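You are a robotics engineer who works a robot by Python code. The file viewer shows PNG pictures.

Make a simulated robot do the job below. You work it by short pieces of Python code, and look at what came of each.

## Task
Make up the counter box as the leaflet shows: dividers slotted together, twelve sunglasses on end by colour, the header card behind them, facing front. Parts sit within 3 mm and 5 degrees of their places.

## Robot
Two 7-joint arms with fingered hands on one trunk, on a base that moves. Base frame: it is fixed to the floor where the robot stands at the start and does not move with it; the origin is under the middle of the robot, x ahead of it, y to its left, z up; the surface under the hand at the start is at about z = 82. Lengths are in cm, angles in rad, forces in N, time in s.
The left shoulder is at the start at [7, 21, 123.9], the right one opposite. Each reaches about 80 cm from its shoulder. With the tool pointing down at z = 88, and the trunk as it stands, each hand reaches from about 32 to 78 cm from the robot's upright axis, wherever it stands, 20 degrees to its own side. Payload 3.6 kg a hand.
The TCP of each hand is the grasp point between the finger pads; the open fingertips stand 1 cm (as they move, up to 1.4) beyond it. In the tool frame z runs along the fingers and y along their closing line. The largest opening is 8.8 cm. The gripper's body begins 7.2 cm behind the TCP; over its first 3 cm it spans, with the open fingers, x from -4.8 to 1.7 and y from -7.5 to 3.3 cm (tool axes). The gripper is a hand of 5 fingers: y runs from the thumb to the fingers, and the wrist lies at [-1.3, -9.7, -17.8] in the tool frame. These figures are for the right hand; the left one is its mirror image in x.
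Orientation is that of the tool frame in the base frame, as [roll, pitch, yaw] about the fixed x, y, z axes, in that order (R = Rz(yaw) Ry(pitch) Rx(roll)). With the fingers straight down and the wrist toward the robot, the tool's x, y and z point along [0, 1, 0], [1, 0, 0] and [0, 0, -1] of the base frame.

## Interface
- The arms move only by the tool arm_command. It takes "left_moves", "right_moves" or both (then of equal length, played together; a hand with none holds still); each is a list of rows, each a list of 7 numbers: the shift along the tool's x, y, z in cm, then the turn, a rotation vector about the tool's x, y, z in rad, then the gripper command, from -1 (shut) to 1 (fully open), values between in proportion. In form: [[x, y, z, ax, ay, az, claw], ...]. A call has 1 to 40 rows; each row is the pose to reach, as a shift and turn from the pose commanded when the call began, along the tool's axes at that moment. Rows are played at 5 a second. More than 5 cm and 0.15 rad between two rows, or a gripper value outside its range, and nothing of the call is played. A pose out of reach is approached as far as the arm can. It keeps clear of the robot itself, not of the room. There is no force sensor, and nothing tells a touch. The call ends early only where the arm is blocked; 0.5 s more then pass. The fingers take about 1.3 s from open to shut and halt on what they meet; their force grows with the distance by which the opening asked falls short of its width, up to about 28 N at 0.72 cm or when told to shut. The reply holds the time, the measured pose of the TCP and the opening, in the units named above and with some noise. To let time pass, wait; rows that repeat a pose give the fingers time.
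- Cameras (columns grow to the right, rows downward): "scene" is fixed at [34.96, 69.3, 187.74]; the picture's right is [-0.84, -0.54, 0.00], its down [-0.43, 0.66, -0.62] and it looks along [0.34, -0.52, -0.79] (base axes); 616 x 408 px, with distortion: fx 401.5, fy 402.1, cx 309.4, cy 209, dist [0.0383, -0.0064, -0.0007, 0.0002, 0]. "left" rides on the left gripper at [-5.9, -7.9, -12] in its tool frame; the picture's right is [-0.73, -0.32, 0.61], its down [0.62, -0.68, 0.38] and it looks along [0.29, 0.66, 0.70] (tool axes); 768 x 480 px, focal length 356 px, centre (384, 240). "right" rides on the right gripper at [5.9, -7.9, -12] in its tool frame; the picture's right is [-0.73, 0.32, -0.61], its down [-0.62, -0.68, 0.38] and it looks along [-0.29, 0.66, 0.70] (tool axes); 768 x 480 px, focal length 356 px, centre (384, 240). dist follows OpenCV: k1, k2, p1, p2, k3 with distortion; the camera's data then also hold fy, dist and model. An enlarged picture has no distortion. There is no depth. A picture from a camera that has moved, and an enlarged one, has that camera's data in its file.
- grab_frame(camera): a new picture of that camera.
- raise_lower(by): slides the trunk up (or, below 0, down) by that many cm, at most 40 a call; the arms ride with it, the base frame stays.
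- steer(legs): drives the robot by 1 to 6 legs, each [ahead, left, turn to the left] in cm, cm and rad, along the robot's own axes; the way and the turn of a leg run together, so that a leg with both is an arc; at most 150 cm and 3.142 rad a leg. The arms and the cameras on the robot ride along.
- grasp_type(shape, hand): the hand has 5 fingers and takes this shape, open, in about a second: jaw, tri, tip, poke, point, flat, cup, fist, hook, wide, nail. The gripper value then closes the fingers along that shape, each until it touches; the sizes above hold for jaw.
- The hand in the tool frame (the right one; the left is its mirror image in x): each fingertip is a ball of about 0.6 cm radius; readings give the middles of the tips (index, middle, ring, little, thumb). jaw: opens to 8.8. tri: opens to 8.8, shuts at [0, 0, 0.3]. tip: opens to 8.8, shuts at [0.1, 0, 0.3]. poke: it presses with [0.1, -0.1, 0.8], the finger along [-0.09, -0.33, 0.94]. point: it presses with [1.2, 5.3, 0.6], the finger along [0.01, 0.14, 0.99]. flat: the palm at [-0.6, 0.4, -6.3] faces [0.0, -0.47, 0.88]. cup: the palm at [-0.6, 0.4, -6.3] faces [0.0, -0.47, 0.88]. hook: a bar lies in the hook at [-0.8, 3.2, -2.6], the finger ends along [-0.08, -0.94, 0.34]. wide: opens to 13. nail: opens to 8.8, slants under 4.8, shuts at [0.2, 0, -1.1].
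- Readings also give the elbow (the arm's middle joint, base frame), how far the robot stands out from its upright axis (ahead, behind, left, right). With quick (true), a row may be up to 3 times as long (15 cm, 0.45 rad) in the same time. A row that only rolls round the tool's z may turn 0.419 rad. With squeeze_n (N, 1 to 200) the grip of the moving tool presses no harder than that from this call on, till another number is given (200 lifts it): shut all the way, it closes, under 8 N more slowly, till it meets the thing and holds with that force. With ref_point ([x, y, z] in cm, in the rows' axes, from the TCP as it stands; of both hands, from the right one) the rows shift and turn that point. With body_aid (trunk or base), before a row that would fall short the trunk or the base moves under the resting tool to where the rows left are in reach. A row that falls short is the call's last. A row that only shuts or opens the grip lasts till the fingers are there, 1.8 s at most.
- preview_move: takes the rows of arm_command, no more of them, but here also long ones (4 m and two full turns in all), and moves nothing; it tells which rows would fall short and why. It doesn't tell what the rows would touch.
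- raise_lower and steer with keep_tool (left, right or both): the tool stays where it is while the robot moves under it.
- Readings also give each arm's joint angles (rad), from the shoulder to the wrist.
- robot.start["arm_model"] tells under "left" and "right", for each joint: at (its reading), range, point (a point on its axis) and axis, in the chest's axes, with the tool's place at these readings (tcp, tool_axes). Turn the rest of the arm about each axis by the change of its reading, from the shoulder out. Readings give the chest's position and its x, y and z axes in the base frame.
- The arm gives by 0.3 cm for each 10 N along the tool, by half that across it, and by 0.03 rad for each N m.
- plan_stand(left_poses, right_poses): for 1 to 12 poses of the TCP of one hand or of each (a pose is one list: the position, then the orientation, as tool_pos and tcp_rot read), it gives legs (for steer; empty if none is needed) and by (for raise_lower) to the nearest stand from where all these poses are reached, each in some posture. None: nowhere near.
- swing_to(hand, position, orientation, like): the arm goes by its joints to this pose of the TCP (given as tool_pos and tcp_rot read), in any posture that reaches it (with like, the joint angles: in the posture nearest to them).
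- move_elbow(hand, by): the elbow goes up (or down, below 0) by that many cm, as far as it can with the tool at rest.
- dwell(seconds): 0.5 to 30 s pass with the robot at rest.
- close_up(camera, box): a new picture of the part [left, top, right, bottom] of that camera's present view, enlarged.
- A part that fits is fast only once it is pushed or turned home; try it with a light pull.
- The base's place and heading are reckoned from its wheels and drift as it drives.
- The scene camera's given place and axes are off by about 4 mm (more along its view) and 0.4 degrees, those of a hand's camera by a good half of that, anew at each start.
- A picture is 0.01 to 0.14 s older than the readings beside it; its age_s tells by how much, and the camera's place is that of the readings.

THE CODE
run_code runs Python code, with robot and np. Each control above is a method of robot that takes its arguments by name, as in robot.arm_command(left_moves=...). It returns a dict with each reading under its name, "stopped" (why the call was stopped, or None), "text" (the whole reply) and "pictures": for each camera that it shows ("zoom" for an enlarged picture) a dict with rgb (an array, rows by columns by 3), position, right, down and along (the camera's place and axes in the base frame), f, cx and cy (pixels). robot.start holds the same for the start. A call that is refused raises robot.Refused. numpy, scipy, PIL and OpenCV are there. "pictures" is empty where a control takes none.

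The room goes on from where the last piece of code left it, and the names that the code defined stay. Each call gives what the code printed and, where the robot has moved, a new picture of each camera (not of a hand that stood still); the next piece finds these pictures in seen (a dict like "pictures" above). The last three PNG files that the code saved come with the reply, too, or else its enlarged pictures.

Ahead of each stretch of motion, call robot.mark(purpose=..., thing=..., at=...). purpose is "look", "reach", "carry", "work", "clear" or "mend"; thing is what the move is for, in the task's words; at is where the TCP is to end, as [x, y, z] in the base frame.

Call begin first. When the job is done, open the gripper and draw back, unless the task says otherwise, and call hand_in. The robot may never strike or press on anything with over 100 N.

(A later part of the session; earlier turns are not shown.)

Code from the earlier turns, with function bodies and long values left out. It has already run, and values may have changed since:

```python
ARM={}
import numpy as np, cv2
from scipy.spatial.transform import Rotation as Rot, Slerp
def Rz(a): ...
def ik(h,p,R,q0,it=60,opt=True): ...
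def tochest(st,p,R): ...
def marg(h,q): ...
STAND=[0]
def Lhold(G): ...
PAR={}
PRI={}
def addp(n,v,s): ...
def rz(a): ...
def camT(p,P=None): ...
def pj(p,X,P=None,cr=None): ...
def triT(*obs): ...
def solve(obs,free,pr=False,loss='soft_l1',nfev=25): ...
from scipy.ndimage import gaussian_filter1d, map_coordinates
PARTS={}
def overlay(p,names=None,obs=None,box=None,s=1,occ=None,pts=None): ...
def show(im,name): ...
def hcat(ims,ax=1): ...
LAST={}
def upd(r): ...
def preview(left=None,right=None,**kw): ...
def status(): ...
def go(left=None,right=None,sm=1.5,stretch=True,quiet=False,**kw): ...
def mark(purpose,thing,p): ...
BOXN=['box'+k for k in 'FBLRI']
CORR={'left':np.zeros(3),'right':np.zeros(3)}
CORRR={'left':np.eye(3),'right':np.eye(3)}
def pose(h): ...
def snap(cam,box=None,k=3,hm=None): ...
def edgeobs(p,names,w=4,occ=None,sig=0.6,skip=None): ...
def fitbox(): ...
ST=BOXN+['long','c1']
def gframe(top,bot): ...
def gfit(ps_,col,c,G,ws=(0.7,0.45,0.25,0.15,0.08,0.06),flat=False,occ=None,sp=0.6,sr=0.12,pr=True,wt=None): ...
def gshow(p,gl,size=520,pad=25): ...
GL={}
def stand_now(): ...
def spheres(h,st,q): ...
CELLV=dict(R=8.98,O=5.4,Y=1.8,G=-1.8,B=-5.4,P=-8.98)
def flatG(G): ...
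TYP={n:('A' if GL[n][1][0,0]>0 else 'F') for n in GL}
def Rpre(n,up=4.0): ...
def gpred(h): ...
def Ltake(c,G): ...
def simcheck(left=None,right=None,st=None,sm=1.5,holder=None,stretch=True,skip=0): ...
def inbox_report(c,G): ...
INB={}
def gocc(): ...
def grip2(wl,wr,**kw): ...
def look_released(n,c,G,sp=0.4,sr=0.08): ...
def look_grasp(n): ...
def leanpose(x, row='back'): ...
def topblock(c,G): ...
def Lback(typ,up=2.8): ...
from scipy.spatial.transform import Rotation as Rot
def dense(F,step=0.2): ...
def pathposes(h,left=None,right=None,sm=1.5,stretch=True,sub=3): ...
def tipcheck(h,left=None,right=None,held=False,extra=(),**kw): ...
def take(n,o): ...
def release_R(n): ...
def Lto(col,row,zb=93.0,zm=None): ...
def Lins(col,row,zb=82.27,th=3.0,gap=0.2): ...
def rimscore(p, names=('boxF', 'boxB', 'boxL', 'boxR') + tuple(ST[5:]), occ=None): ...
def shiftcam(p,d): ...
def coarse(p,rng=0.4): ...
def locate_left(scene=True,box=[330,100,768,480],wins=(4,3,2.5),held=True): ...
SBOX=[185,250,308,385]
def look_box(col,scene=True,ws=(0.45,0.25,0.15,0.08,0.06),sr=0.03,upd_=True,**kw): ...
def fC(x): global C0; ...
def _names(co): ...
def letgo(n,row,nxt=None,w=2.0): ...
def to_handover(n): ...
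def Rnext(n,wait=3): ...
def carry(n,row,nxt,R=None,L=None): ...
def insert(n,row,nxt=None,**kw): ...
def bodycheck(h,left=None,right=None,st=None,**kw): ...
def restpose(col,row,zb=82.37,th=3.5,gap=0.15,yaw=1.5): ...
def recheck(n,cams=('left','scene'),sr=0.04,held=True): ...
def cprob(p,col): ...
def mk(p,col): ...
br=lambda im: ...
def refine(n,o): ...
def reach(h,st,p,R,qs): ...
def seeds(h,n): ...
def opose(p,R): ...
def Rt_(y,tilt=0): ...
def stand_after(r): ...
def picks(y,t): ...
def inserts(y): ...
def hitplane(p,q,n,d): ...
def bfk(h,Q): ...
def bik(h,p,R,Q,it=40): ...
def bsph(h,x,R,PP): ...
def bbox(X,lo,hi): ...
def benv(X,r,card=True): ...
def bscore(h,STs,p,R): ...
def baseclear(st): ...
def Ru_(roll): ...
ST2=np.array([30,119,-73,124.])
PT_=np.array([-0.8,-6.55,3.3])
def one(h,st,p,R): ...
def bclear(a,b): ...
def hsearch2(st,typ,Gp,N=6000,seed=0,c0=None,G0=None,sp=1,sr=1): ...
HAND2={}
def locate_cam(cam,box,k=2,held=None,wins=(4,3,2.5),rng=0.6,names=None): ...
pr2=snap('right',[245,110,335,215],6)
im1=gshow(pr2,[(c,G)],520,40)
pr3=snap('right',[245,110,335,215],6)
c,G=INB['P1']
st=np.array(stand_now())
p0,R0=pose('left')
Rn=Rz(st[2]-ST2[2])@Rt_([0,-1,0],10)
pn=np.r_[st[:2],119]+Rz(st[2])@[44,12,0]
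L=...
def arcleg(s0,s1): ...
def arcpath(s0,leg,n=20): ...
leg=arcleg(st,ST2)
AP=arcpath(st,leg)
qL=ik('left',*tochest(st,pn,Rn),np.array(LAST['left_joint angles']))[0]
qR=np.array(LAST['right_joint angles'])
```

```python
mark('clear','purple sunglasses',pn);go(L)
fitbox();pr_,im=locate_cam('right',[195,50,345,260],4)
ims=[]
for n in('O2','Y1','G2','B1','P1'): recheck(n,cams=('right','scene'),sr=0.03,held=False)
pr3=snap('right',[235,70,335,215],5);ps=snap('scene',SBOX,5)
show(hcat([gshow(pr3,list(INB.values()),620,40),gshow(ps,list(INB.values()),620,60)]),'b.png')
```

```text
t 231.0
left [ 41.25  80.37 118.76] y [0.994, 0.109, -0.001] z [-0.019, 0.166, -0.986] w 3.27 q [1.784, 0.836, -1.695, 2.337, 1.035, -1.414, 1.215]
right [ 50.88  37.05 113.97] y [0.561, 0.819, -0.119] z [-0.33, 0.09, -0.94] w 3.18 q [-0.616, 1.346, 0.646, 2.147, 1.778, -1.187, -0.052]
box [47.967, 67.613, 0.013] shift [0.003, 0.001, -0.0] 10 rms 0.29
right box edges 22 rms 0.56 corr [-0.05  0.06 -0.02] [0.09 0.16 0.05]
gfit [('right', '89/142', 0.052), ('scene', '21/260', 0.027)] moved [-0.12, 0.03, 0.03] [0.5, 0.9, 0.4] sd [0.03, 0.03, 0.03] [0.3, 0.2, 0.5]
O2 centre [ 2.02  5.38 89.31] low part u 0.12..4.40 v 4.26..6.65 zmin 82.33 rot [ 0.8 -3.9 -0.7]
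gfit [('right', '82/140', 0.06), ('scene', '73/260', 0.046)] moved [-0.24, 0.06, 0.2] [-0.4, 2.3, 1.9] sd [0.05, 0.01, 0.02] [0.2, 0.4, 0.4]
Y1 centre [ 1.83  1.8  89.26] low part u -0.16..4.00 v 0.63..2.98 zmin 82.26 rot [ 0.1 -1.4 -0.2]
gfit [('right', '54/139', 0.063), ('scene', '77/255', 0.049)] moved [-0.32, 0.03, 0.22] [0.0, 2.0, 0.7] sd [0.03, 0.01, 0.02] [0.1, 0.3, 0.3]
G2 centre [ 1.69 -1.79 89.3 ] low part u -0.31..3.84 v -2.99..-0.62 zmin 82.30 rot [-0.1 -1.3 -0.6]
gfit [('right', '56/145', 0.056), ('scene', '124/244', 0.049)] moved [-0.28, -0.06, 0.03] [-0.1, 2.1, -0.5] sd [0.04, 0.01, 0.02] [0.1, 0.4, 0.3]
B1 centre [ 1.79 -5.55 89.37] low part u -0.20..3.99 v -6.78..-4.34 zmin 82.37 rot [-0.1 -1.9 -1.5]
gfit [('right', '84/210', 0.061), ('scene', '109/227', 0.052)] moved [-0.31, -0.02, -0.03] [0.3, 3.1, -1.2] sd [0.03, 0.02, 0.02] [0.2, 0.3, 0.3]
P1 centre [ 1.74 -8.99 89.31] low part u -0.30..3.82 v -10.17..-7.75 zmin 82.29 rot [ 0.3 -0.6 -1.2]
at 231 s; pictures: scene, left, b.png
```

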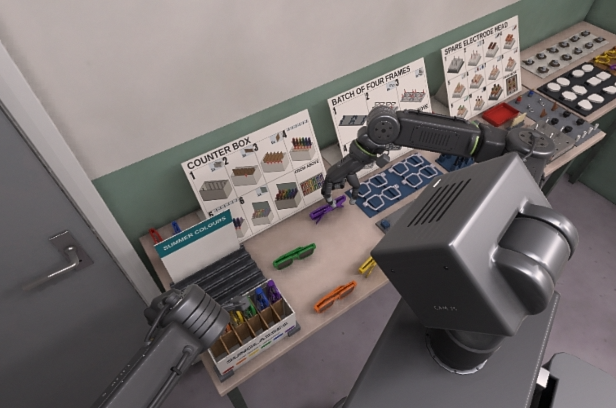

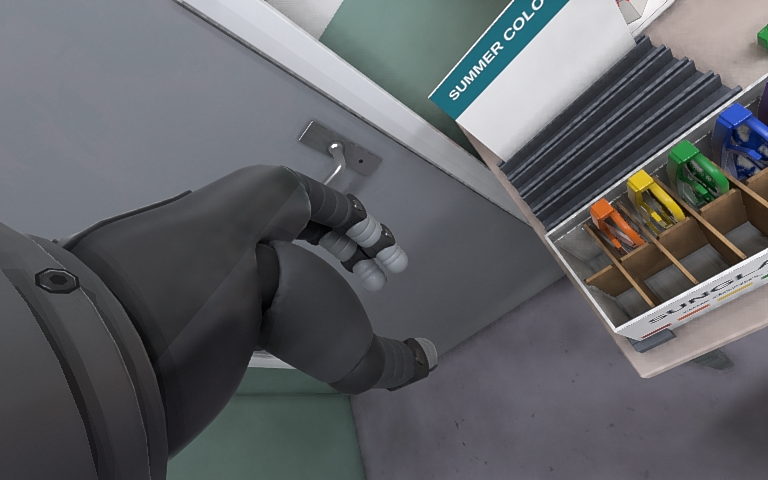

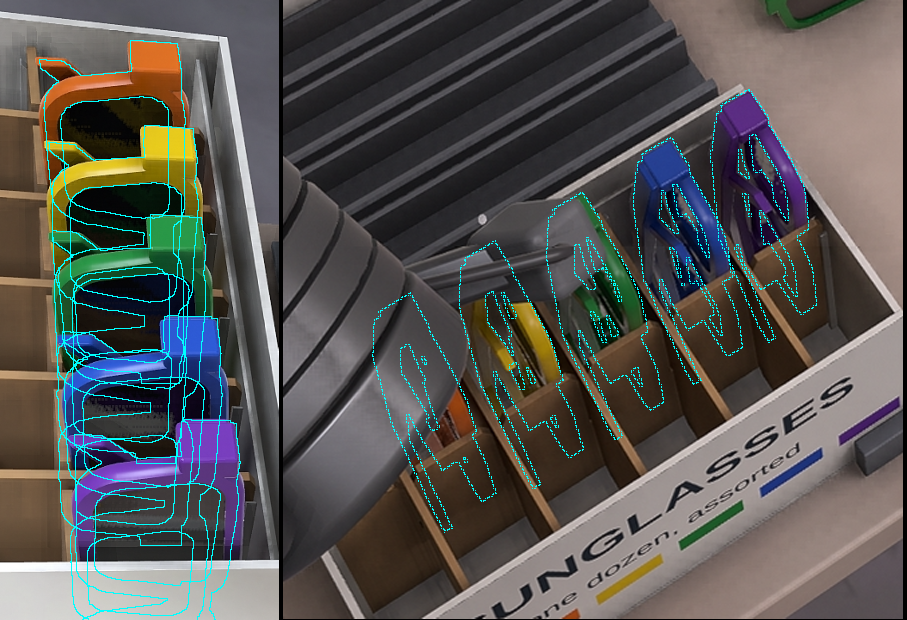

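```python
for n,th in(('O2',4.4),('Y1',3.2),('G2',3.6),('B1',3.8),('P1',3.0)): INB[n]=leanpose([CELLV[n[0]],th,0,-0.8])
st=np.array(stand_now());leg=arcleg(st,ST2);print(st,leg)
mark('reach','red sunglasses behind the header card',np.r_[ST2[:2],119]+Rz(ST2[2])@[44,12,0])
r=robot.steer(legs=[leg]);upd(r);print(r['stopped'],r['text'][:300])
addp('st2',PAR['st1'].copy(),np.array([2,2,0.03]));STAND[0]=2
for h in('left','right'): CORR[h][:]=0;CORRR[h]=np.eye(3)
print(stand_now(),PAR['st2'],PRI['st2']);status()
```

```text
[  5.16  51.96  23.14 134.12] [-6.469410816905764, 80.36335053807503, -1.6779596775016785]
None clock: 235.7
left_tool_pos: [79.16, 50.38, 118.92]
left_tcp_rot: [-3.135, -0.168, -0.432]
left_width: 3.27
left_shape: tri
left_fingertips: [[-0.72, 2.43, 0.32], [0.71, 2.32, 0.35], [2.09, -0.64, -4.68], [2.92, -0.66, -5.22], [0.02, -2.37, 0.3]]
left_joint angles: [1.782, 0.836, -1.695, 2.337, 1.035
(np.float64(30.21368759343711), np.float64(117.68839363707959), np.float64(-74.99147400591157), np.float64(133.98)) [ 0.07  0.63 -0.  ] (array([ 0.07,  0.63, -0.  ]), array([2.  , 2.  , 0.03]))
left [ 53.28  77.92 118.92] y [-0.032, -0.999, -0.006] z [0.167, 0.001, -0.986] w 3.27 q [1.782, 0.836, -1.695, 2.337, 1.035, -1.415, 1.215]
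right [  8.91  74.49 113.77] y [0.731, -0.672, -0.117] z [0.138, 0.314, -0.939] w 3.18 q [-0.616, 1.346, 0.646, 2.147, 1.778, -1.187, -0.052]
at 236 s; pictures: scene, right, left
```

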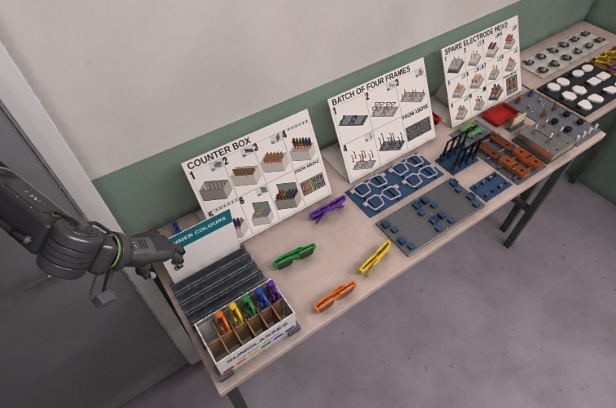

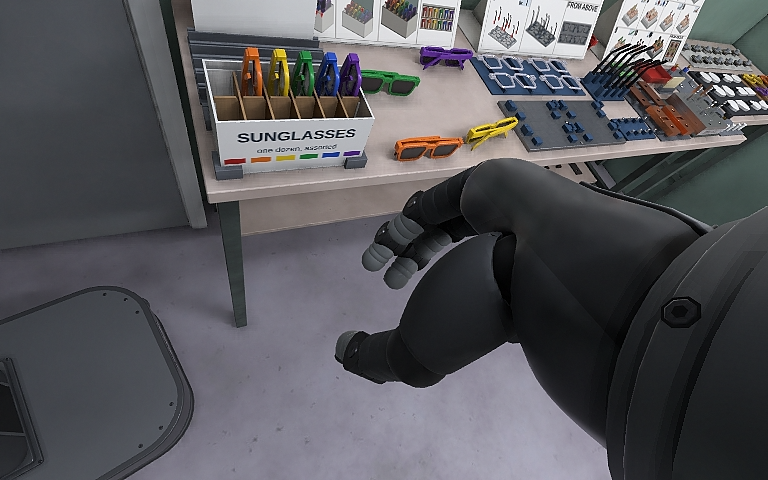

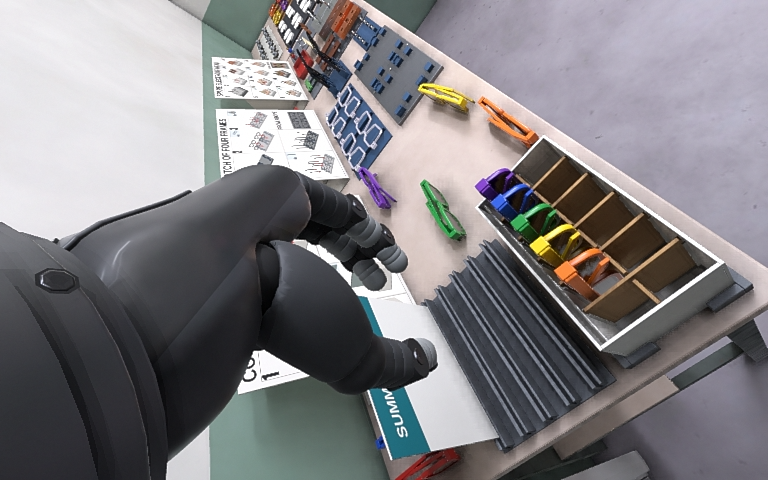

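```python
def relocalise(views,key,rngs=(2.0,0.5)):
    for h in('left','right'): CORR[h][:]=0;CORRR[h]=np.eye(3)
    P_=[]
    for cam,box,k_ in views:
        p=snap(cam,box,k_);p['hm']='half';PAR[p['pid']]=PAR[p['pid']].copy();PRI[p['pid']]=(PAR[p['pid']].copy(),np.array([.1,.1,.1,.003,.003,.003]));P_.append(p)
    def coarse2(p,rng,step):
        g,S=rimscore(p);H,W=g.shape;best=[];cr=camT(p)
        X_=np.array([[X1+k_*n_ for k_ in(0.6,-0.6,1.6,-1.6)] for X1,n_,w in S]);wt=np.array([w for _,_,w in S])[:,None];g=cv2.GaussianBlur(g,(0,0),1.0)
        for du in np.arange(-rng,rng+.01,step):
            for dv in np.arange(-rng,rng+.01,step):
                q=pj(p,X_.reshape(-1,3)-[du,dv,0],cr=cr);ok=((q[:,0]>1)&(q[:,0]<W-2)&(q[:,1]>1)&(q[:,1]<H-2)).reshape(X_.shape[:3]).all(1)
                v=map_coordinates(g,[q[:,1],q[:,0]],order=1).reshape(X_.shape[:3]);best.append((float(np.sum(wt*ok*np.clip(np.minimum(v[:,0]-v[:,2],v[:,1]-v[:,3]),-10,25))),du,dv))
        best.sort(reverse=True);return best[0]
    b=coarse2(P_[0],rngs[0],0.1);print('coarse',b);PAR[key]=PAR[key]+[b[1],b[2],0]
    for k_,(R_,c_,h_) in enumerate(gocc()): PARTS['g%d'%k_]=lambda P_,a=(R_,c_,h_):a
    occ=list(ST)+['g%d'%k_ for k_ in range(len(INB))];Es=[]
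    for use,wins in((P_[:1],(8,5,3)),(P_,(10,6,4,3,2.5))):
      for w in wins:
        Es=[]
        for p in use: Es+=edgeobs(p,BOXN+(ST[6:] if w<5 else []),w if (p is not P_[0] or use is not P_) else 3,occ=occ,sig=max(.6,w/5),skip=lambda n,ax,s1,s2:((ax==2 or s2<0) and not (n.startswith('box') and ax==2)))
        Es=[o_ if o_[2].info[0].startswith('box') else o_[:4]+(o_[4]*2.5,) for o_ in Es];rr=solve(Es,[key]+[p['pid'] for p in use])
      print(key,PAR[key].round(4).tolist(),len(Es),'rms %.2f'%np.sqrt(np.mean(rr**2)),[(PAR[p['pid']]-PRI[p['pid']][0])[:3].round(2) for p in use])
    return [overlay(p,ST,Es,s=450/p['rgb'].shape[0],occ=occ) for p in P_]
ims=relocalise([('left',[460,120,768,380],2.5),('right',[190,40,390,190],3.5)],'st2')
show(hcat(ims),'a.png');pl=snap('left',[360,420,490,480],6);show(pl['rgb'],'b.png');print(np.round(stand_now(),1));status()
```

```text
coarse (7547.1508242607115, np.float64(0.7000000000000024), np.float64(0.6000000000000023))
st2 [0.6171, 1.2884, 0.0044] 22 rms 0.45 [array([-0.01, -0.  , -0.01])]
st2 [0.624, 1.2688, 0.0054] 45 rms 0.45 [array([-0.  ,  0.01, -0.02]), array([ 0.04, -0.03, -0.05])]
[ 30.4 118.2 -74.5 134. ]
left [ 53.75  78.6  118.92] y [-0.024, -1.0, -0.006] z [0.167, 0.002, -0.986] w 3.27 q [1.782, 0.836, -1.695, 2.337, 1.035, -1.415, 1.215]
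right [  9.42  74.81 113.77] y [0.737, -0.666, -0.117] z [0.136, 0.315, -0.939] w 3.18 q [-0.616, 1.346, 0.646, 2.147, 1.778, -1.187, -0.052]
at 236 s; pictures: a.png, b.png
```

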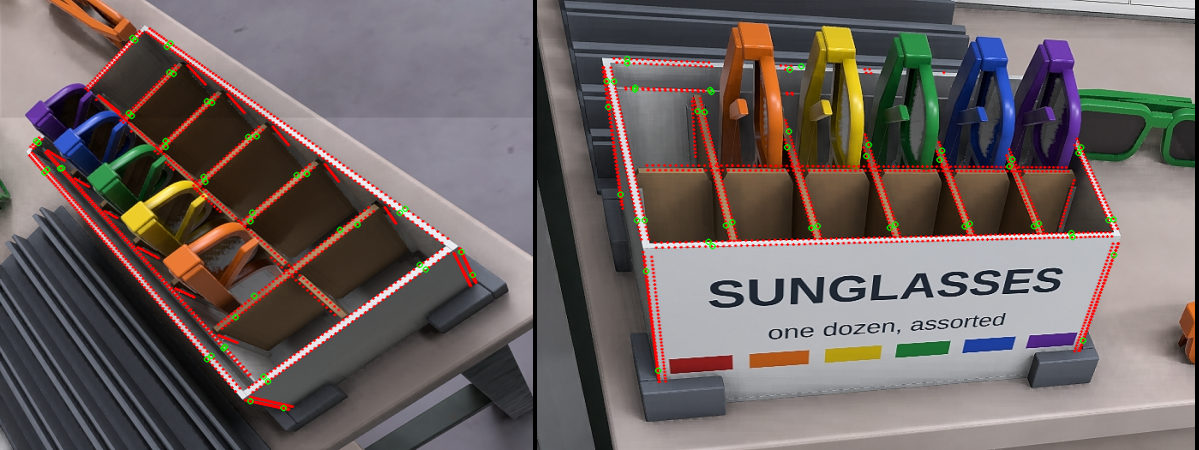

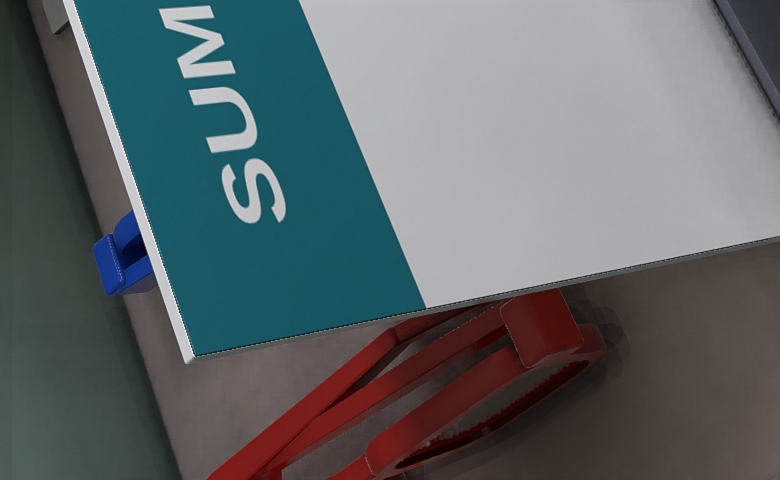

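```python
p1=snap('scene',[415,90,517,158],6);p2=snap('right',[560,15,688,95],6);p3=snap('scene',[560,30,616,100],6)
show(hcat([p1['rgb'],p2['rgb']]),'a.png');p4=snap('left',[250,0,378,80],6);show(hcat([p3['rgb'],p4['rgb']]),'b.png')
```

```text
at 236 s; pictures: a.png, b.png
```

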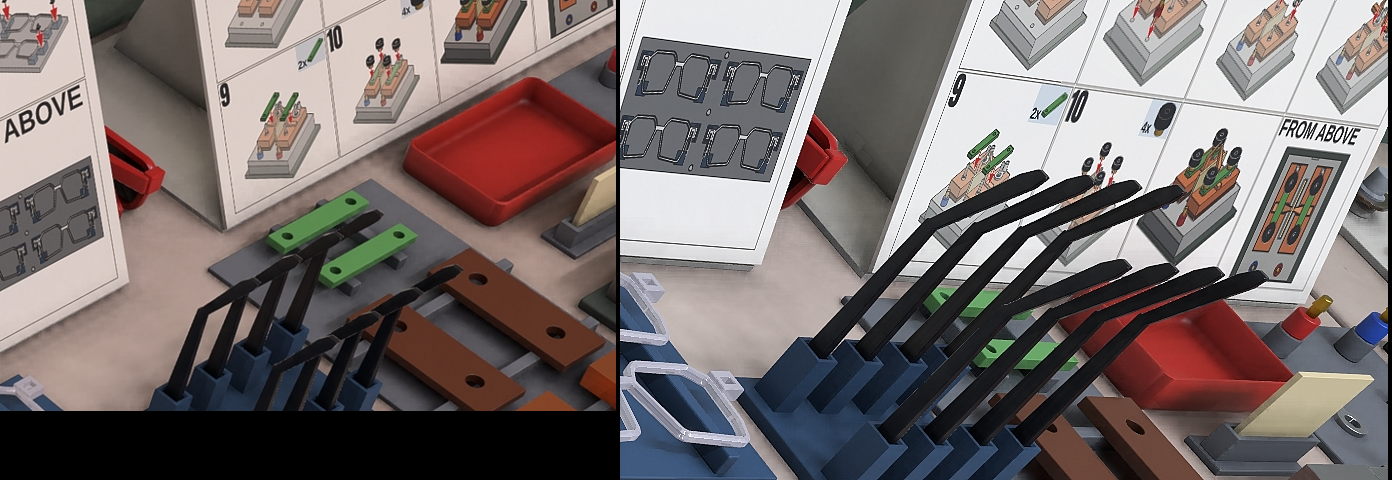

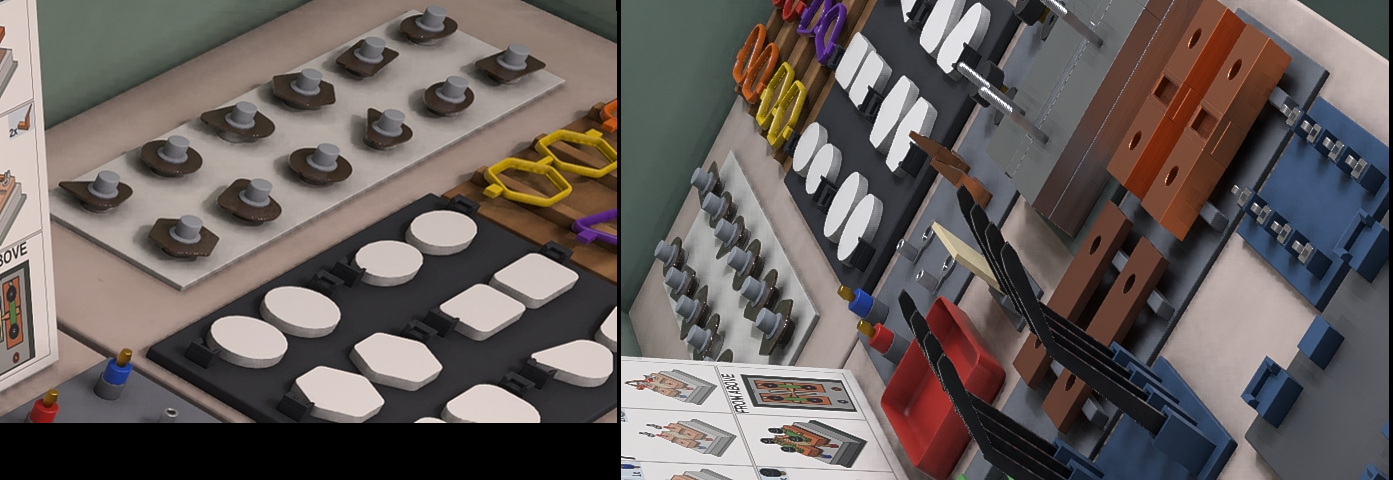

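```python
print('R2 near block',triT((p1,157,178),(p2,825-620,160)))
ps=snap('scene',[135,205,215,265],6)
print('R1 far block',hitplane(ps,[(152-135)*6+0,(230-205)*6],[0,0,1],86.1),'near',hitplane(pl,[545,335],[0,0,1],86.1),'B2 far',hitplane(pl,[110,265],[0,0,1],86.1))
show(ps['rgb'],'a.png')
```

```text
R2 near block (array([ 80.36, -34.99,  85.8 ]), [0.22, 0.22])
R1 far block [95.5 79.3 86.1] near [78.4 77.6 86.1] B2 far [90.5 70.6 86.1]
at 236 s; pictures: a.png
```

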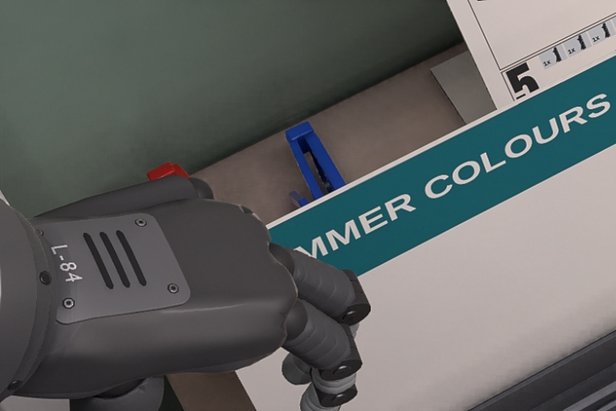

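```python
PAR['card']=np.array([72.8,67.867,102.39,0.0,0.034,0.012]);ob=[PARTS['card'](PAR)]
print(hitplane(ps,[165,170],[0,0,1],86.1),hitplane(ps,[298,130],[0,0,1],86.1))
c,G=gframe(np.array([92,78.0,0.]),np.array([78,78.2,0.]));pl['hm']='none' if False else pl.get('hm')
c,G,_=gfit([pl,ps],'R',c,G,sp=0.6,sr=0.08,flat=True,occ=ob);print(c,G[:,0]);GL['R1']=(c,G);TYP['R1']='F'
c2,G2_=gframe(np.array([77.5,70.2,0.]),np.array([91.5,70.2,0.]));c2,G2_,_=gfit([pl,ps],'B',c2,G2_,sp=0.6,sr=0.05,flat=True,occ=ob);print(c2,G2_[:,0]);GL['B2']=(c2,G2_);TYP['B2']='A'
show(hcat([gshow(pl,[GL['R1'],GL['B2']],600),gshow(ps,[GL['R1'],GL['B2']],600),overlay(pl,['card'],None,s=0.6)]),'a.png')
```

```text
[92.4 77.  86.1] [91.  70.4 86.1]
gfit [('left', '172/260', 0.035), ('scene', '3/165', 0.086)] moved [0.66, -0.23, -0.14] [-0.0, 0.0, 1.5] sd [0.07, 0.02, 0.1] [0.0, 0.0, 0.1]
[85.64 77.87 82.01] [-0.01  1.   -0.  ]
gfit [('left', '12/59', 0.034), ('scene', '83/182', 0.066)] moved [0.06, -0.35, -0.14] [-0.0, 0.0, -0.7] sd [0.07, 0.03, 0.08] [0.0, 0.0, 0.3]
[84.55 69.85 82.01] [-0.01 -1.    0.  ]
at 236 s; pictures: a.png
```

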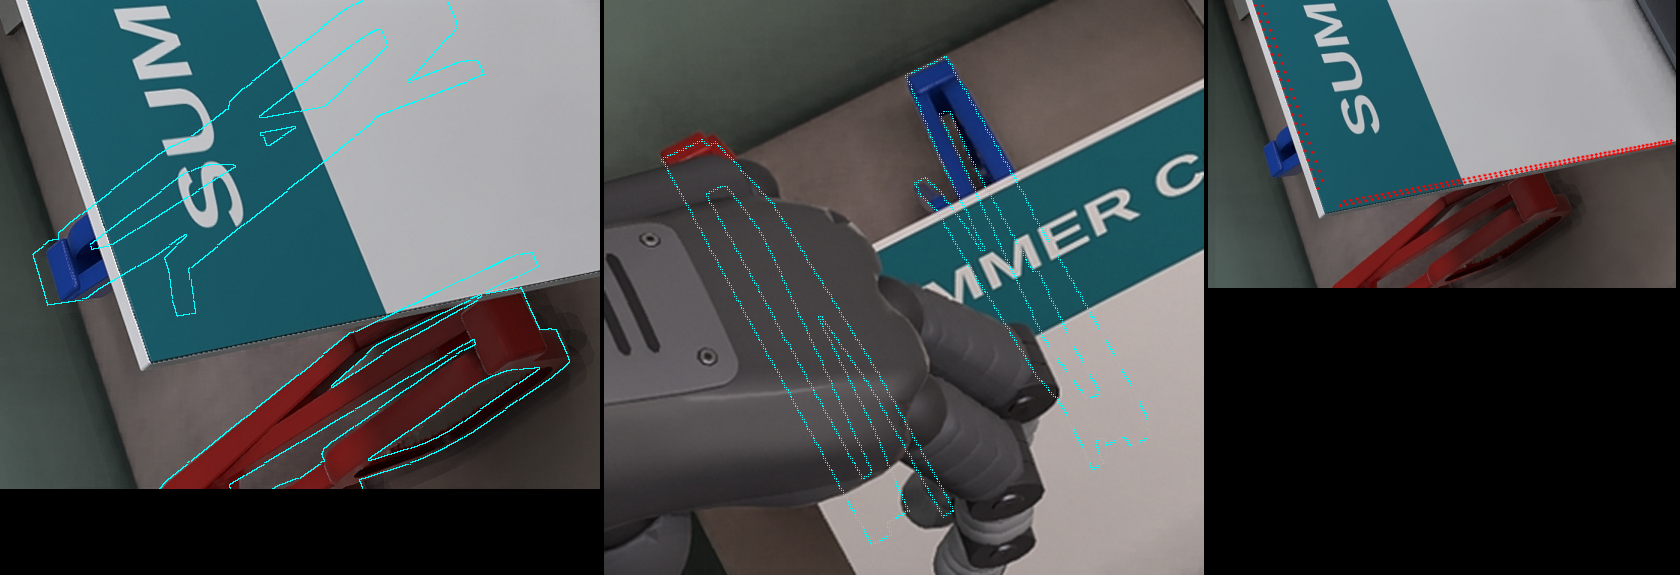

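```python
PAR['card'][0]=73.2
mark('reach','red sunglasses behind the header card',pose('left')[0]-[0,0,10])
r=robot.raise_lower(by=-10);upd(r);status();ST2=np.array(stand_now());print(ST2)
def Tgrasp(c,G): return c+G@PT_,G@Lhold(np.eye(3))
def Tpre(key,d=4.5):
    p,R=Tgrasp(*HAND2[key]);return dict(p=p-d*R[:,2],R=R,w=3.0)
QP=one('left',ST2,[85.6,76.8,85.7],Rt_([0,-1,0],0));QI=one('right',ST2,[51.2,76.3,107],Rt_([0,-1,0],3));print(QP,QI)
t=Rpre('R1');L=[dict(p=[72,81,110],v=3),dict(p=t['p']+[-1.5,0.8,12],R=t['R']),dict(**t,v=2.6)];R=[Tpre('F')]
preview(L,R);s=simcheck(L,R);print(s.round(1).T)
```

```text
left [ 53.88  78.75 109.07] y [-0.024, -1.0, -0.005] z [0.167, 0.0, -0.986] w 3.27 q [1.782, 0.838, -1.691, 2.339, 1.037, -1.415, 1.213]
right [  9.53  74.87 103.94] y [0.737, -0.666, -0.117] z [0.134, 0.313, -0.94] w 3.18 q [-0.614, 1.344, 0.646, 2.149, 1.778, -1.189, -0.051]
[ 30.47 118.09 -74.52 124.2 ]
(np.float64(0.10123003696668773), array([ 1.02,  1.16, -1.48,  1.33,  1.56, -0.47, -0.16])) (np.float64(0.2561386764576845), array([ 2.23, -0.15, -2.15,  1.78,  1.51, -1.11,  2.17]))
16 rows; every row is in reach
left fingertips at the last pose, as now bent (base frame): [[106.1, 34.2, 89.0], [107.4, 33.7, 89.0], [109.8, 35.8, 94.0], [110.7, 35.5, 94.5], [108.5, 38.2, 89.0]]
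right fingertips at the last pose, as now bent (base frame): [[83.6, 48.8, 109.8], [82.3, 48.2, 109.3], [78.8, 48.9, 113.9], [77.8, 48.5, 114.1], [81.1, 52.3, 110.2]]
sim min [Lmarg Lenv Rmarg Renv self g-hand g-env] [ 0.08  2.89  0.   12.18 32.47] at [ 0 15  9  9 11] of 16
[[ 0.1  0.1  0.2  0.2  0.2  0.2  0.3  0.4  0.5  0.6  0.6  0.7  0.7  0.7  0.8  0.8]
 [ 9.6  8.5  7.2  6.3  5.7  5.4  5.3  5.2  5.2  5.3  4.4  3.9  3.6  3.3  3.   2.9]
 [ 0.3  0.3  0.3  0.2  0.2  0.2  0.2  0.2  0.1  0.   0.   0.   0.   0.   0.   0. ]
 [30.  27.4 24.6 21.8 19.2 16.9 14.8 13.3 12.3 12.2 13.1 14.  16.3 17.5 18.1 18.3]
 [35.9 35.7 35.4 35.1 34.9 34.6 34.5 34.1 33.8 33.6 33.2 32.5 33.3 35.2 37.2 38. ]]
at 237 s; pictures: scene, right, left
```

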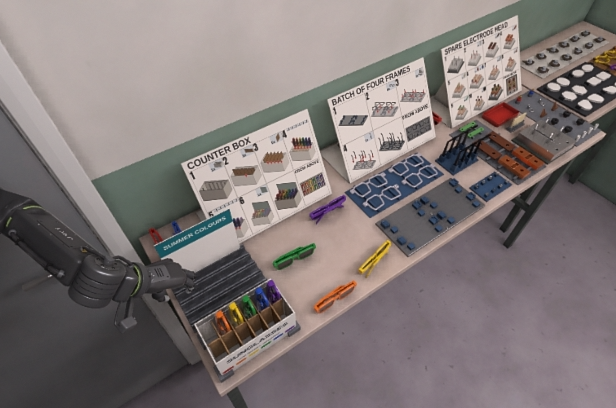

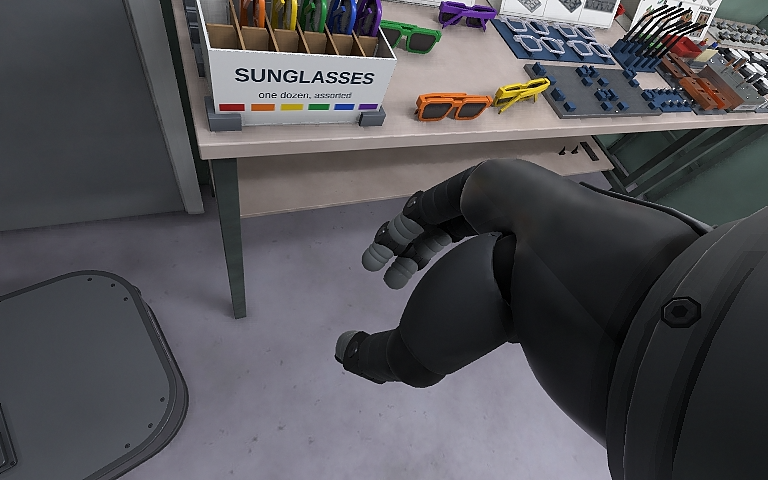

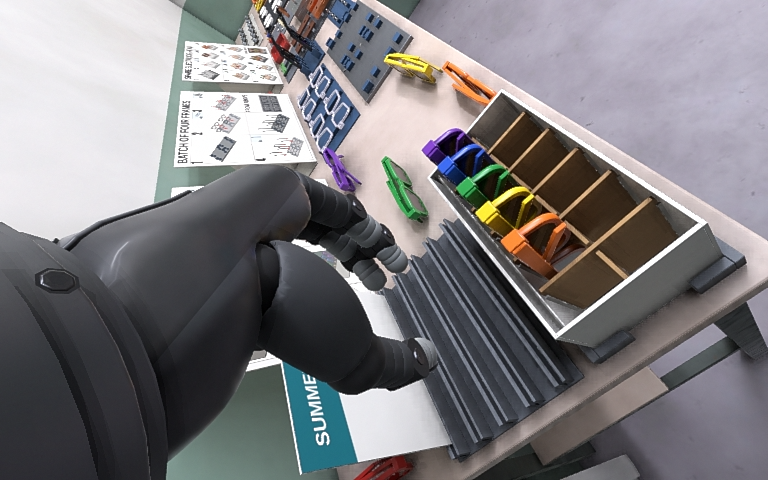

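```python
pr_=snap('right',[130,120,258,240],4);print(pr_['rgb'].shape)
show(pr_['rgb'],'a.png');pr0=snap('right',[0,0,768,480],1)
print([hitplane(pr0,q,[0,0,1],0) for q in([204,213],[187,212],[183,210],[100,221],[0,231],[213,190])])
```

```text
(480, 768, 3)
[array([82.9, 83.3,  0. ]), array([84.1, 88.5,  0. ]), array([85.1, 89.6,  0. ]), array([ 84.2, 113.2,   0. ]), array([ 84.5, 137. ,   0. ]), array([92.4, 79.1, -0. ])]
at 237 s; pictures: a.png
```

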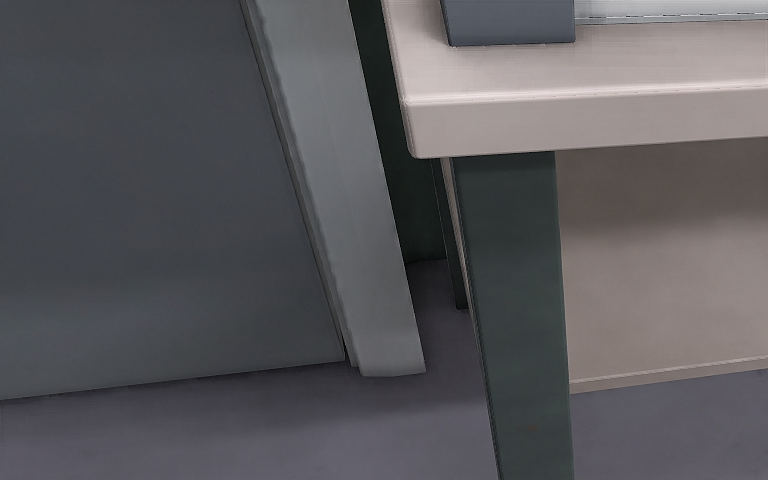

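```python
ps=snap('scene',[120,250,260,400],4);print(ps['rgb'].shape)
pl=snap('left',[0,0,768,480],1)
print([hitplane(pr_,q,[0,0,1],0) for q in([425,373],[361,376],[345,361],[405,263],[445,259],[457,308])])
show(ps['rgb'],'a.png');show(snap('scene',[0,0,308,408],2)['rgb'],'b.png')
```

```text
(602, 616, 3)
[array([82.9, 83.3,  0. ]), array([83.4, 88.3, -0. ]), array([85.1, 89.3,  0. ]), array([95. , 83.5, -0. ]), array([95.1, 80.1,  0. ]), array([89.5, 79.9,  0. ])]
at 237 s; pictures: a.png, b.png
```

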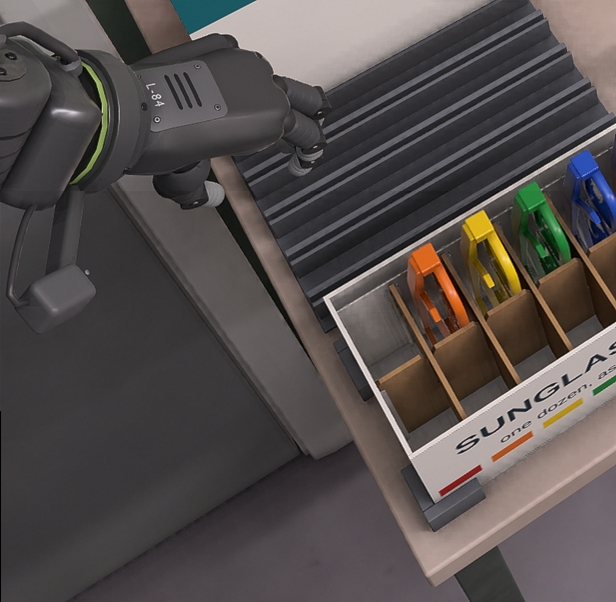

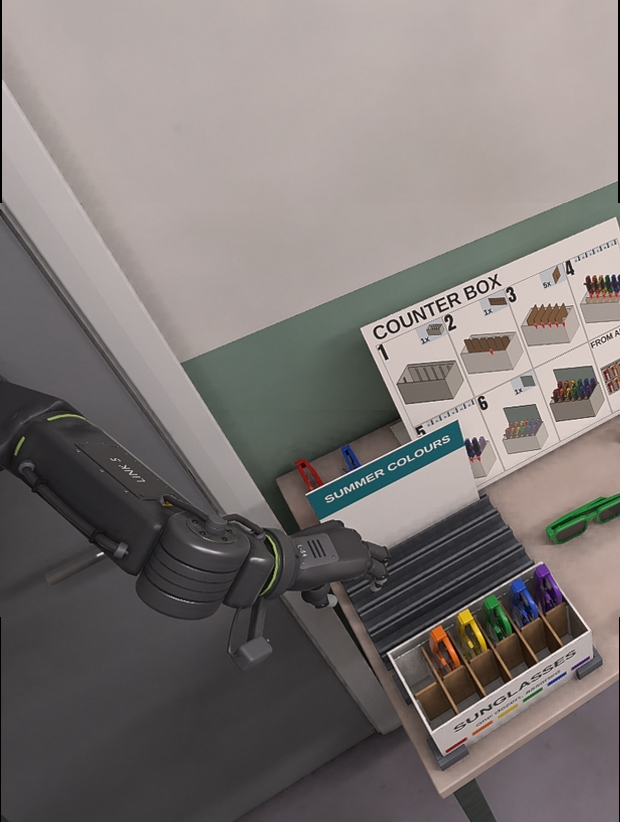

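```python
print('frame foot (scene)',hitplane(ps,[315,459],[0,0,1],0),hitplane(ps,[303,453],[0,0,1],0),'door foot',hitplane(ps,[100,590],[0,0,1],0))
pb=snap('scene',[0,170,215,340],4);print(pb['rgb'].shape)
im=pb['rgb'].copy();st=stand_now();X_,r_=spheres('left',st,np.array(LAST['left_joint angles']));C_,M_=camT(pb)
for x_,rr_ in zip(X_,r_):
    q=pj(pb,x_[None])[0];d_=np.linalg.norm(x_-C_);q2=pj(pb,(x_+rr_*M_[:,0])[None])[0];cv2.circle(im,(int(q[0]),int(q[1])),int(np.linalg.norm(q2-q)),(0,255,255),1)
for ln in ([[83,83.3,0],[83,83.3,150]],[[95,83.3,0],[95,83.3,150]],[[83.2,88.4,0],[83.2,88.4,150]]):
    q=pj(pb,np.linspace(*np.array(ln,float),40));[cv2.circle(im,(int(a),int(b)),1,(255,0,0),-1) for a,b in q]
show(im,'a.png')
ps0=snap('scene',[0,0,616,408],1)
for u_ in(78,80,82,84.5): print('handle',u_,hitplane(ps0,[75,266],[1,0,0],u_),hitplane(ps0,[27,287],[1,0,0],u_),'rose',hitplane(ps0,[66,252],[1,0,0],u_))
```

```text
frame foot (scene) [83.5 88.4  0. ] [84.9 89.2  0. ] door foot [ 83.7 113.2   0. ]
(686, 858, 3)
handle 78 [ 78.   95.5 102.6] [ 78.  106.  103.1] rose [ 78.   95.  108.4]
handle 80 [ 80.   96.  100.3] [ 80.  106.8 100.8] rose [ 80.   95.5 106.2]
handle 82 [82.  96.5 97.9] [ 82.  107.5  98.5] rose [ 82.  96. 104.]
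handle 84.5 [84.5 97.1 95. ] [ 84.5 108.5  95.6] rose [ 84.5  96.6 101.3]
at 237 s; pictures: a.png
```

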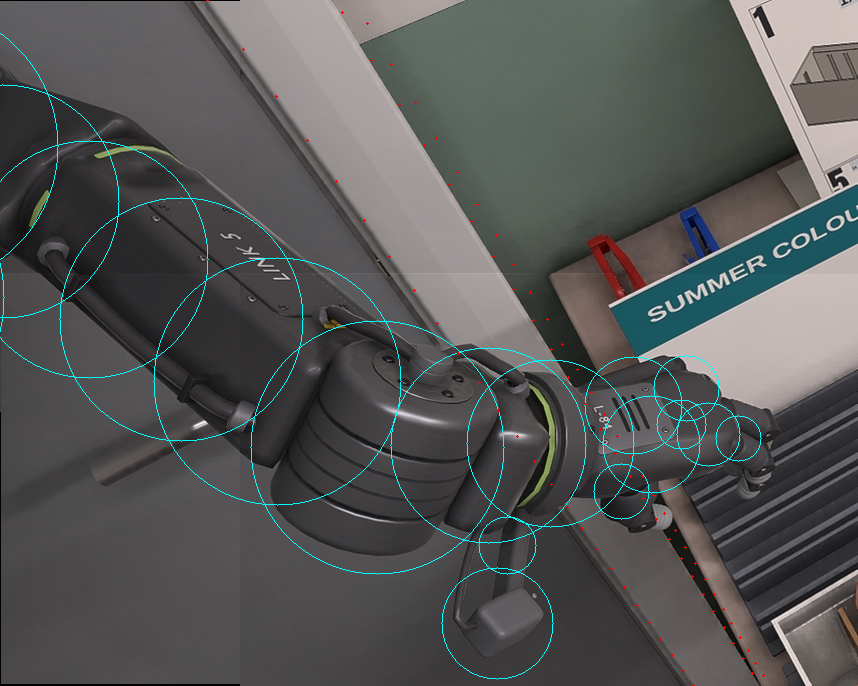

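```python
Ml_=np.array([[np.cos(.35),0,-np.sin(.35)],[0,1,0],[np.sin(.35),0,np.cos(.35)]]);Mc_=np.array([[np.cos(.06),0,-np.sin(.06)],[0,1,0],[np.sin(.06),0,np.cos(.06)]])
CARD=[True]
def benvs(X,r):
    D={'leaf':bbox((X-[75.8,0,82])@Ml_.T,[0,19.5,0],[1,63.3,31.8]),'leafback':bbox(X,[84,20,82],[95,61.5,100]),'table':bbox(X,[39,-200,78],[95,81.6,82.3]),'rack':bbox(X,[56.5,56,82],[74,80,85]),'box':bbox(X,[42,56.5,82],[54,78.7,92.6]),'pairs':bbox(X,[47.3,56.5,82],[52.5,75,96.5]),
       'frame':bbox(X,[82.8,83.2,0],[99,89,220]),'door':bbox(X,[84,88,0],[99,190,220]),'handle':bbox(X,[77.5,94.5,100.5],[85,108,104.5]),'wall':np.maximum(0,95-X[...,0])}
    if CARD[0]: D['card']=bbox((X-[72.0,0,82.5])@Mc_.T,[-0.3,57.2,0],[0.3,78.6,20])
    return {k_:(v-r).min(-1) for k_,v in D.items()}
def benv(X,r,card=True): return np.min(list(benvs(X,r).values()),0)
def envclear(X,r): return float(benv(np.asarray(X),r))
def hand_s(h):
    x,Rx_,PP,AA=bfk(h,np.array([ARM[h]['at']],float));X_,r_=bsph(h,x,Rx_,PP);return ((X_[0,7:]-x[0])@Rx_[0]),r_[7:]
print(hand_s('left')[0][:3].round(1))
def pinch(n,ys,l0,tilt,roll,yaw=0,t0=None):
    c,G=GL[n];G=flatG(G);f0=-1.08 if abs(l0)<1.5 else (-0.95 if abs(l0)<5 else -0.78)
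    y=np.array([0,ys,0.]);y=G[:,0]*np.sign(G[:,0]@y);z=np.array([0,0,-1.]);R=np.c_[np.cross(y,z),y,z];a=G[:,1]*np.sign(G[0,1])
    R=Rz(yaw)@Rot.from_rotvec(np.radians(roll)*a).as_matrix()@Rot.from_rotvec(-np.radians(tilt)*y*np.sign(y[1])).as_matrix()@R
    return c+G@[f0,l0,t0 or 3.25]-0.3*R[:,2],R
for n in('R1','B2'):
  for ys in(-1,1):
    for l0 in np.array([0,3,6.45])*np.sign(-GL[n][1][0,1]):
        for mr in(0,10,20):
            best=[]
            for tilt in range(-10,56,5):
                for roll in sorted({-mr,0,mr}):
                    p,R=pinch(n,ys,l0,tilt,roll);X_,r_=hand_s('left');D=benvs(X_@R.T+p,r_);D.pop('table');k_=min(D,key=D.get);best.append((round(D[k_],1),tilt,roll,k_))
            print(n,'y',ys,'l0',l0,max(best),end=' | ')
        print()
```

```text
[[  1.3  -9.7 -17.8]
 [  1.3  -6.4 -13.4]
 [  1.3  -4.3 -10.8]]
R1 y -1 l0 0.0 (np.float64(0.9), 50, 0, 'card') | R1 y -1 l0 0.0 (np.float64(1.7), 55, -10, 'frame') | R1 y -1 l0 0.0 (np.float64(1.7), 55, -20, 'frame') | 
R1 y -1 l0 3.0 (np.float64(1.2), 30, 0, 'frame') | R1 y -1 l0 3.0 (np.float64(1.6), 35, -10, 'frame') | R1 y -1 l0 3.0 (np.float64(2.3), 40, -20, 'frame') | 
R1 y -1 l0 6.45 (np.float64(1.3), 15, 0, 'card') | R1 y -1 l0 6.45 (np.float64(1.3), 15, 0, 'card') | R1 y -1 l0 6.45 (np.float64(1.3), 15, 0, 'card') | 
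R1 y 1 l0 0.0 (np.float64(-0.4), 20, 0, 'card') | R1 y 1 l0 0.0 (np.float64(1.6), 10, -10, 'frame') | R1 y 1 l0 0.0 (np.float64(0.7), 15, -20, 'frame') | 
R1 y 1 l0 3.0 (np.float64(-0.2), 5, 0, 'leaf') | R1 y 1 l0 3.0 (np.float64(1.6), 0, -10, 'frame') | R1 y 1 l0 3.0 (np.float64(0.7), 5, -20, 'frame') | 
R1 y 1 l0 6.45 (np.float64(0.2), -5, 0, 'leaf') | R1 y 1 l0 6.45 (np.float64(2.3), -10, -10, 'frame') | R1 y 1 l0 6.45 (np.float64(1.6), -10, -20, 'frame') | 
B2 y -1 l0 -0.0 (np.float64(-1.1), 25, 0, 'card') | B2 y -1 l0 -0.0 (np.float64(0.6), 5, 10, 'frame') | B2 y -1 l0 -0.0 (np.float64(2.5), 0, 20, 'card') | 
B2 y -1 l0 -3.0 (np.float64(-1.2), 15, 0, 'card') | B2 y -1 l0 -3.0 (np.float64(0.7), -5, 10, 'frame') | B2 y -1 l0 -3.0 (np.float64(1.9), -10, 20, 'card') | 
B2 y -1 l0 -6.45 (np.float64(-0.8), 5, 0, 'card') | B2 y -1 l0 -6.45 (np.float64(-0.4), 10, -10, 'card') | B2 y -1 l0 -6.45 (np.float64(0.5), 10, -20, 'card') | 
B2 y 1 l0 -0.0 (np.float64(-1.8), 20, 0, 'leafback') | B2 y 1 l0 -0.0 (np.float64(-0.3), 15, -10, 'leaf') | B2 y 1 l0 -0.0 (np.float64(0.7), 10, -20, 'leaf') | 
B2 y 1 l0 -3.0 (np.float64(-1.9), 10, 0, 'leafback') | B2 y 1 l0 -3.0 (np.float64(-0.1), 5, -10, 'leaf') | B2 y 1 l0 -3.0 (np.float64(0.8), 0, -20, 'leaf') | 
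B2 y 1 l0 -6.45 (np.float64(-1.6), 55, 0, 'card') | B2 y 1 l0 -6.45 (np.float64(-0.1), -5, -10, 'leaf') | B2 y 1 l0 -6.45 (np.float64(0.8), -10, -20, 'leaf') |
at 237 s; pictures: none, as the robot has not moved
```

```python
def swivels(h,st,p,R,q0,n=7):
    # solutions along the arm's self-motion
    pc,Rc=tochest(st,p,R);q,e,m,_=ik(h,pc,Rc,q0,it=60);out=[]
    for sg in(1,-1):
        q1=q.copy();prev=None
        for i in range(n):
            x,Rx_,PP,AA=bfk(h,q1[None]);J=np.r_[np.cross(AA[0],x[0]-PP[0]).T/20,AA[0].T];nv=np.linalg.svd(J)[2][-1]
            nv=nv*(sg*np.sign(nv[2]) if prev is None else np.sign(nv@prev));prev=nv
            if i or sg==1:
                X_,r_=spheres(h,st,q1);D=benvs(X_[:8],r_[:8]);k_=min(D,key=D.get);out.append((round(X_[2,2],0),round(D[k_],1),k_,round(marg(h,q1),2)))
            q1,e,m,_=ik(h,pc,Rc,q1+0.25*nv,it=20,opt=False)
            if e>0.1: break
    return sorted(out)
X_,r_=hand_s('left')
for n,l0s,rolls in(('R1',(4,4.5,5,5.5),(-5,0,5)),('B2',(-0.2,),(15,20,25))):
  for l0 in l0s:
    best=[]
    for tilt in range(-10,46,2):
        for roll in rolls:
            for yaw in(-8,-4,0,4,8):
                p,R=pinch(n,-1,l0,tilt,roll,yaw);D=benvs(X_@R.T+p,r_);D.pop('table');k_=min(D,key=D.get);best.append((round(D[k_]-0.03*abs(yaw)-0.03*abs(roll),2),round(D[k_],1),tilt,roll,yaw,k_))
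    best.sort(reverse=True);print(n,l0,best[:2],[b for b in best if b[4]==0 and b[3]==rolls[1]][:1])
    b=best[0];p,R=pinch(n,-1,l0,*b[2:5]);print('   ',swivels('left',ST2,p,R,QP[1]))
```

```text
R1 4 [(np.float64(1.37), np.float64(1.6), 32, -5, -4, 'card'), (np.float64(1.36), np.float64(1.4), 26, 0, 0, 'card')] [(np.float64(1.36), np.float64(1.4), 26, 0, 0, 'card')]
    [(np.float64(99.0), np.float64(-0.7), 'handle', 0.51), (np.float64(101.0), np.float64(-1.3), 'handle', 0.53), (np.float64(103.0), np.float64(-2.2), 'handle', 0.55), (np.float64(105.0), np.float64(-3.4), 'handle', 0.57), (np.float64(108.0), np.float64(-4.3), 'handle', 0.59), (np.float64(109.0), np.float64(-3.9), 'handle', 0.6), (np.float64(111.0), np.float64(-4.2), 'handle', 0.61), (np.float64(113.0), np.float64(-4.1), 'handle', 0.62), (np.float64(114.0), np.float64(-3.8), 'door', 0.62), (np.float64(116.0), np.float64(-4.1), 'door', 0.63), (np.float64(117.0), np.float64(-4.3), 'door', 0.64), (np.float64(118.0), np.float64(-4.3), 'door', 0.6), (np.float64(120.0), np.float64(-4.3), 'door', 0.42)]
R1 4.5 [(np.float64(1.45), np.float64(1.6), 26, -5, 0, 'card'), (np.float64(1.35), np.float64(1.5), 26, 0, -4, 'card')] [(np.float64(1.32), np.float64(1.3), 24, 0, 0, 'card')]
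    [(np.float64(99.0), np.float64(-1.2), 'handle', 0.46), (np.float64(102.0), np.float64(-1.8), 'handle', 0.49), (np.float64(104.0), np.float64(-2.9), 'handle', 0.52), (np.float64(106.0), np.float64(-4.0), 'handle', 0.55), (np.float64(108.0), np.float64(-4.2), 'handle', 0.58), (np.float64(110.0), np.float64(-4.2), 'handle', 0.6), (np.float64(112.0), np.float64(-4.1), 'handle', 0.61), (np.float64(114.0), np.float64(-3.6), 'door', 0.63), (np.float64(115.0), np.float64(-4.0), 'door', 0.64), (np.float64(116.0), np.float64(-4.2), 'door', 0.65), (np.float64(118.0), np.float64(-4.4), 'door', 0.67), (np.float64(119.0), np.float64(-4.4), 'door', 0.54), (np.float64(121.0), np.float64(-4.3), 'door', 0.36)]
R1 5 [(np.float64(1.46), np.float64(1.6), 24, -5, 0, 'card'), (np.float64(1.37), np.float64(1.4), 22, 0, 0, 'card')] [(np.float64(1.37), np.float64(1.4), 22, 0, 0, 'card')]
    [(np.float64(100.0), np.float64(-1.4), 'handle', 0.46), (np.float64(102.0), np.float64(-2.0), 'handle', 0.49), (np.float64(104.0), np.float64(-3.1), 'handle', 0.53), (np.float64(107.0), np.float64(-4.2), 'handle', 0.56), (np.float64(109.0), np.float64(-4.0), 'handle', 0.59), (np.float64(111.0), np.float64(-4.2), 'handle', 0.61), (np.float64(112.0), np.float64(-3.9), 'handle', 0.63), (np.float64(114.0), np.float64(-3.7), 'door', 0.65), (np.float64(115.0), np.float64(-4.1), 'door', 0.66), (np.float64(117.0), np.float64(-4.3), 'door', 0.68), (np.float64(118.0), np.float64(-4.5), 'door', 0.69), (np.float64(119.0), np.float64(-4.5), 'door', 0.54), (np.float64(121.0), np.float64(-4.4), 'door', 0.36)]
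R1 5.5 [(np.float64(1.37), np.float64(1.5), 22, -5, 0, 'card'), (np.float64(1.35), np.float64(1.4), 18, 0, 0, 'frame')] [(np.float64(1.35), np.float64(1.4), 18, 0, 0, 'frame')]
    [(np.float64(100.0), np.float64(-1.5), 'handle', 0.45), (np.float64(102.0), np.float64(-2.1), 'handle', 0.49), (np.float64(105.0), np.float64(-3.2), 'handle', 0.53), (np.float64(107.0), np.float64(-4.3), 'handle', 0.57), (np.float64(109.0), np.float64(-4.1), 'handle', 0.6), (np.float64(111.0), np.float64(-4.2), 'handle', 0.63), (np.float64(112.0), np.float64(-3.8), 'handle', 0.65), (np.float64(114.0), np.float64(-3.8), 'door', 0.67), (np.float64(115.0), np.float64(-4.1), 'door', 0.69), (np.float64(117.0), np.float64(-4.4), 'door', 0.7), (np.float64(118.0), np.float64(-4.5), 'door', 0.72), (np.float64(119.0), np.float64(-4.5), 'door', 0.54), (np.float64(121.0), np.float64(-4.4), 'door', 0.36)]
B2 -0.2 [(np.float64(2.31), np.float64(3.0), -2, 20, -4, 'card'), (np.float64(2.26), np.float64(3.0), -4, 20, 4, 'card')] [(np.float64(2.18), np.float64(2.8), -4, 20, 0, 'wall')]
    [(np.float64(108.0), np.float64(-2.8), 'frame', 0.08), (np.float64(109.0), np.float64(-3.2), 'frame', 0.12), (np.float64(110.0), np.float64(-3.6), 'frame', 0.16), (np.float64(111.0), np.float64(-3.9), 'frame', 0.21), (np.float64(112.0), np.float64(-4.2), 'frame', 0.23), (np.float64(113.0), np.float64(-4.4), 'frame', 0.23), (np.float64(114.0), np.float64(-4.5), 'frame', 0.23), (np.float64(115.0), np.float64(-4.6), 'frame', 0.23), (np.float64(116.0), np.float64(-4.7), 'frame', 0.23), (np.float64(117.0), np.float64(-4.7), 'frame', 0.23), (np.float64(118.0), np.float64(-4.6), 'frame', 0.23), (np.float64(119.0), np.float64(-4.5), 'frame', 0.23), (np.float64(119.0), np.float64(-4.3), 'frame', 0.23)]
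at 237 s; pictures: none, as the robot has not moved
```

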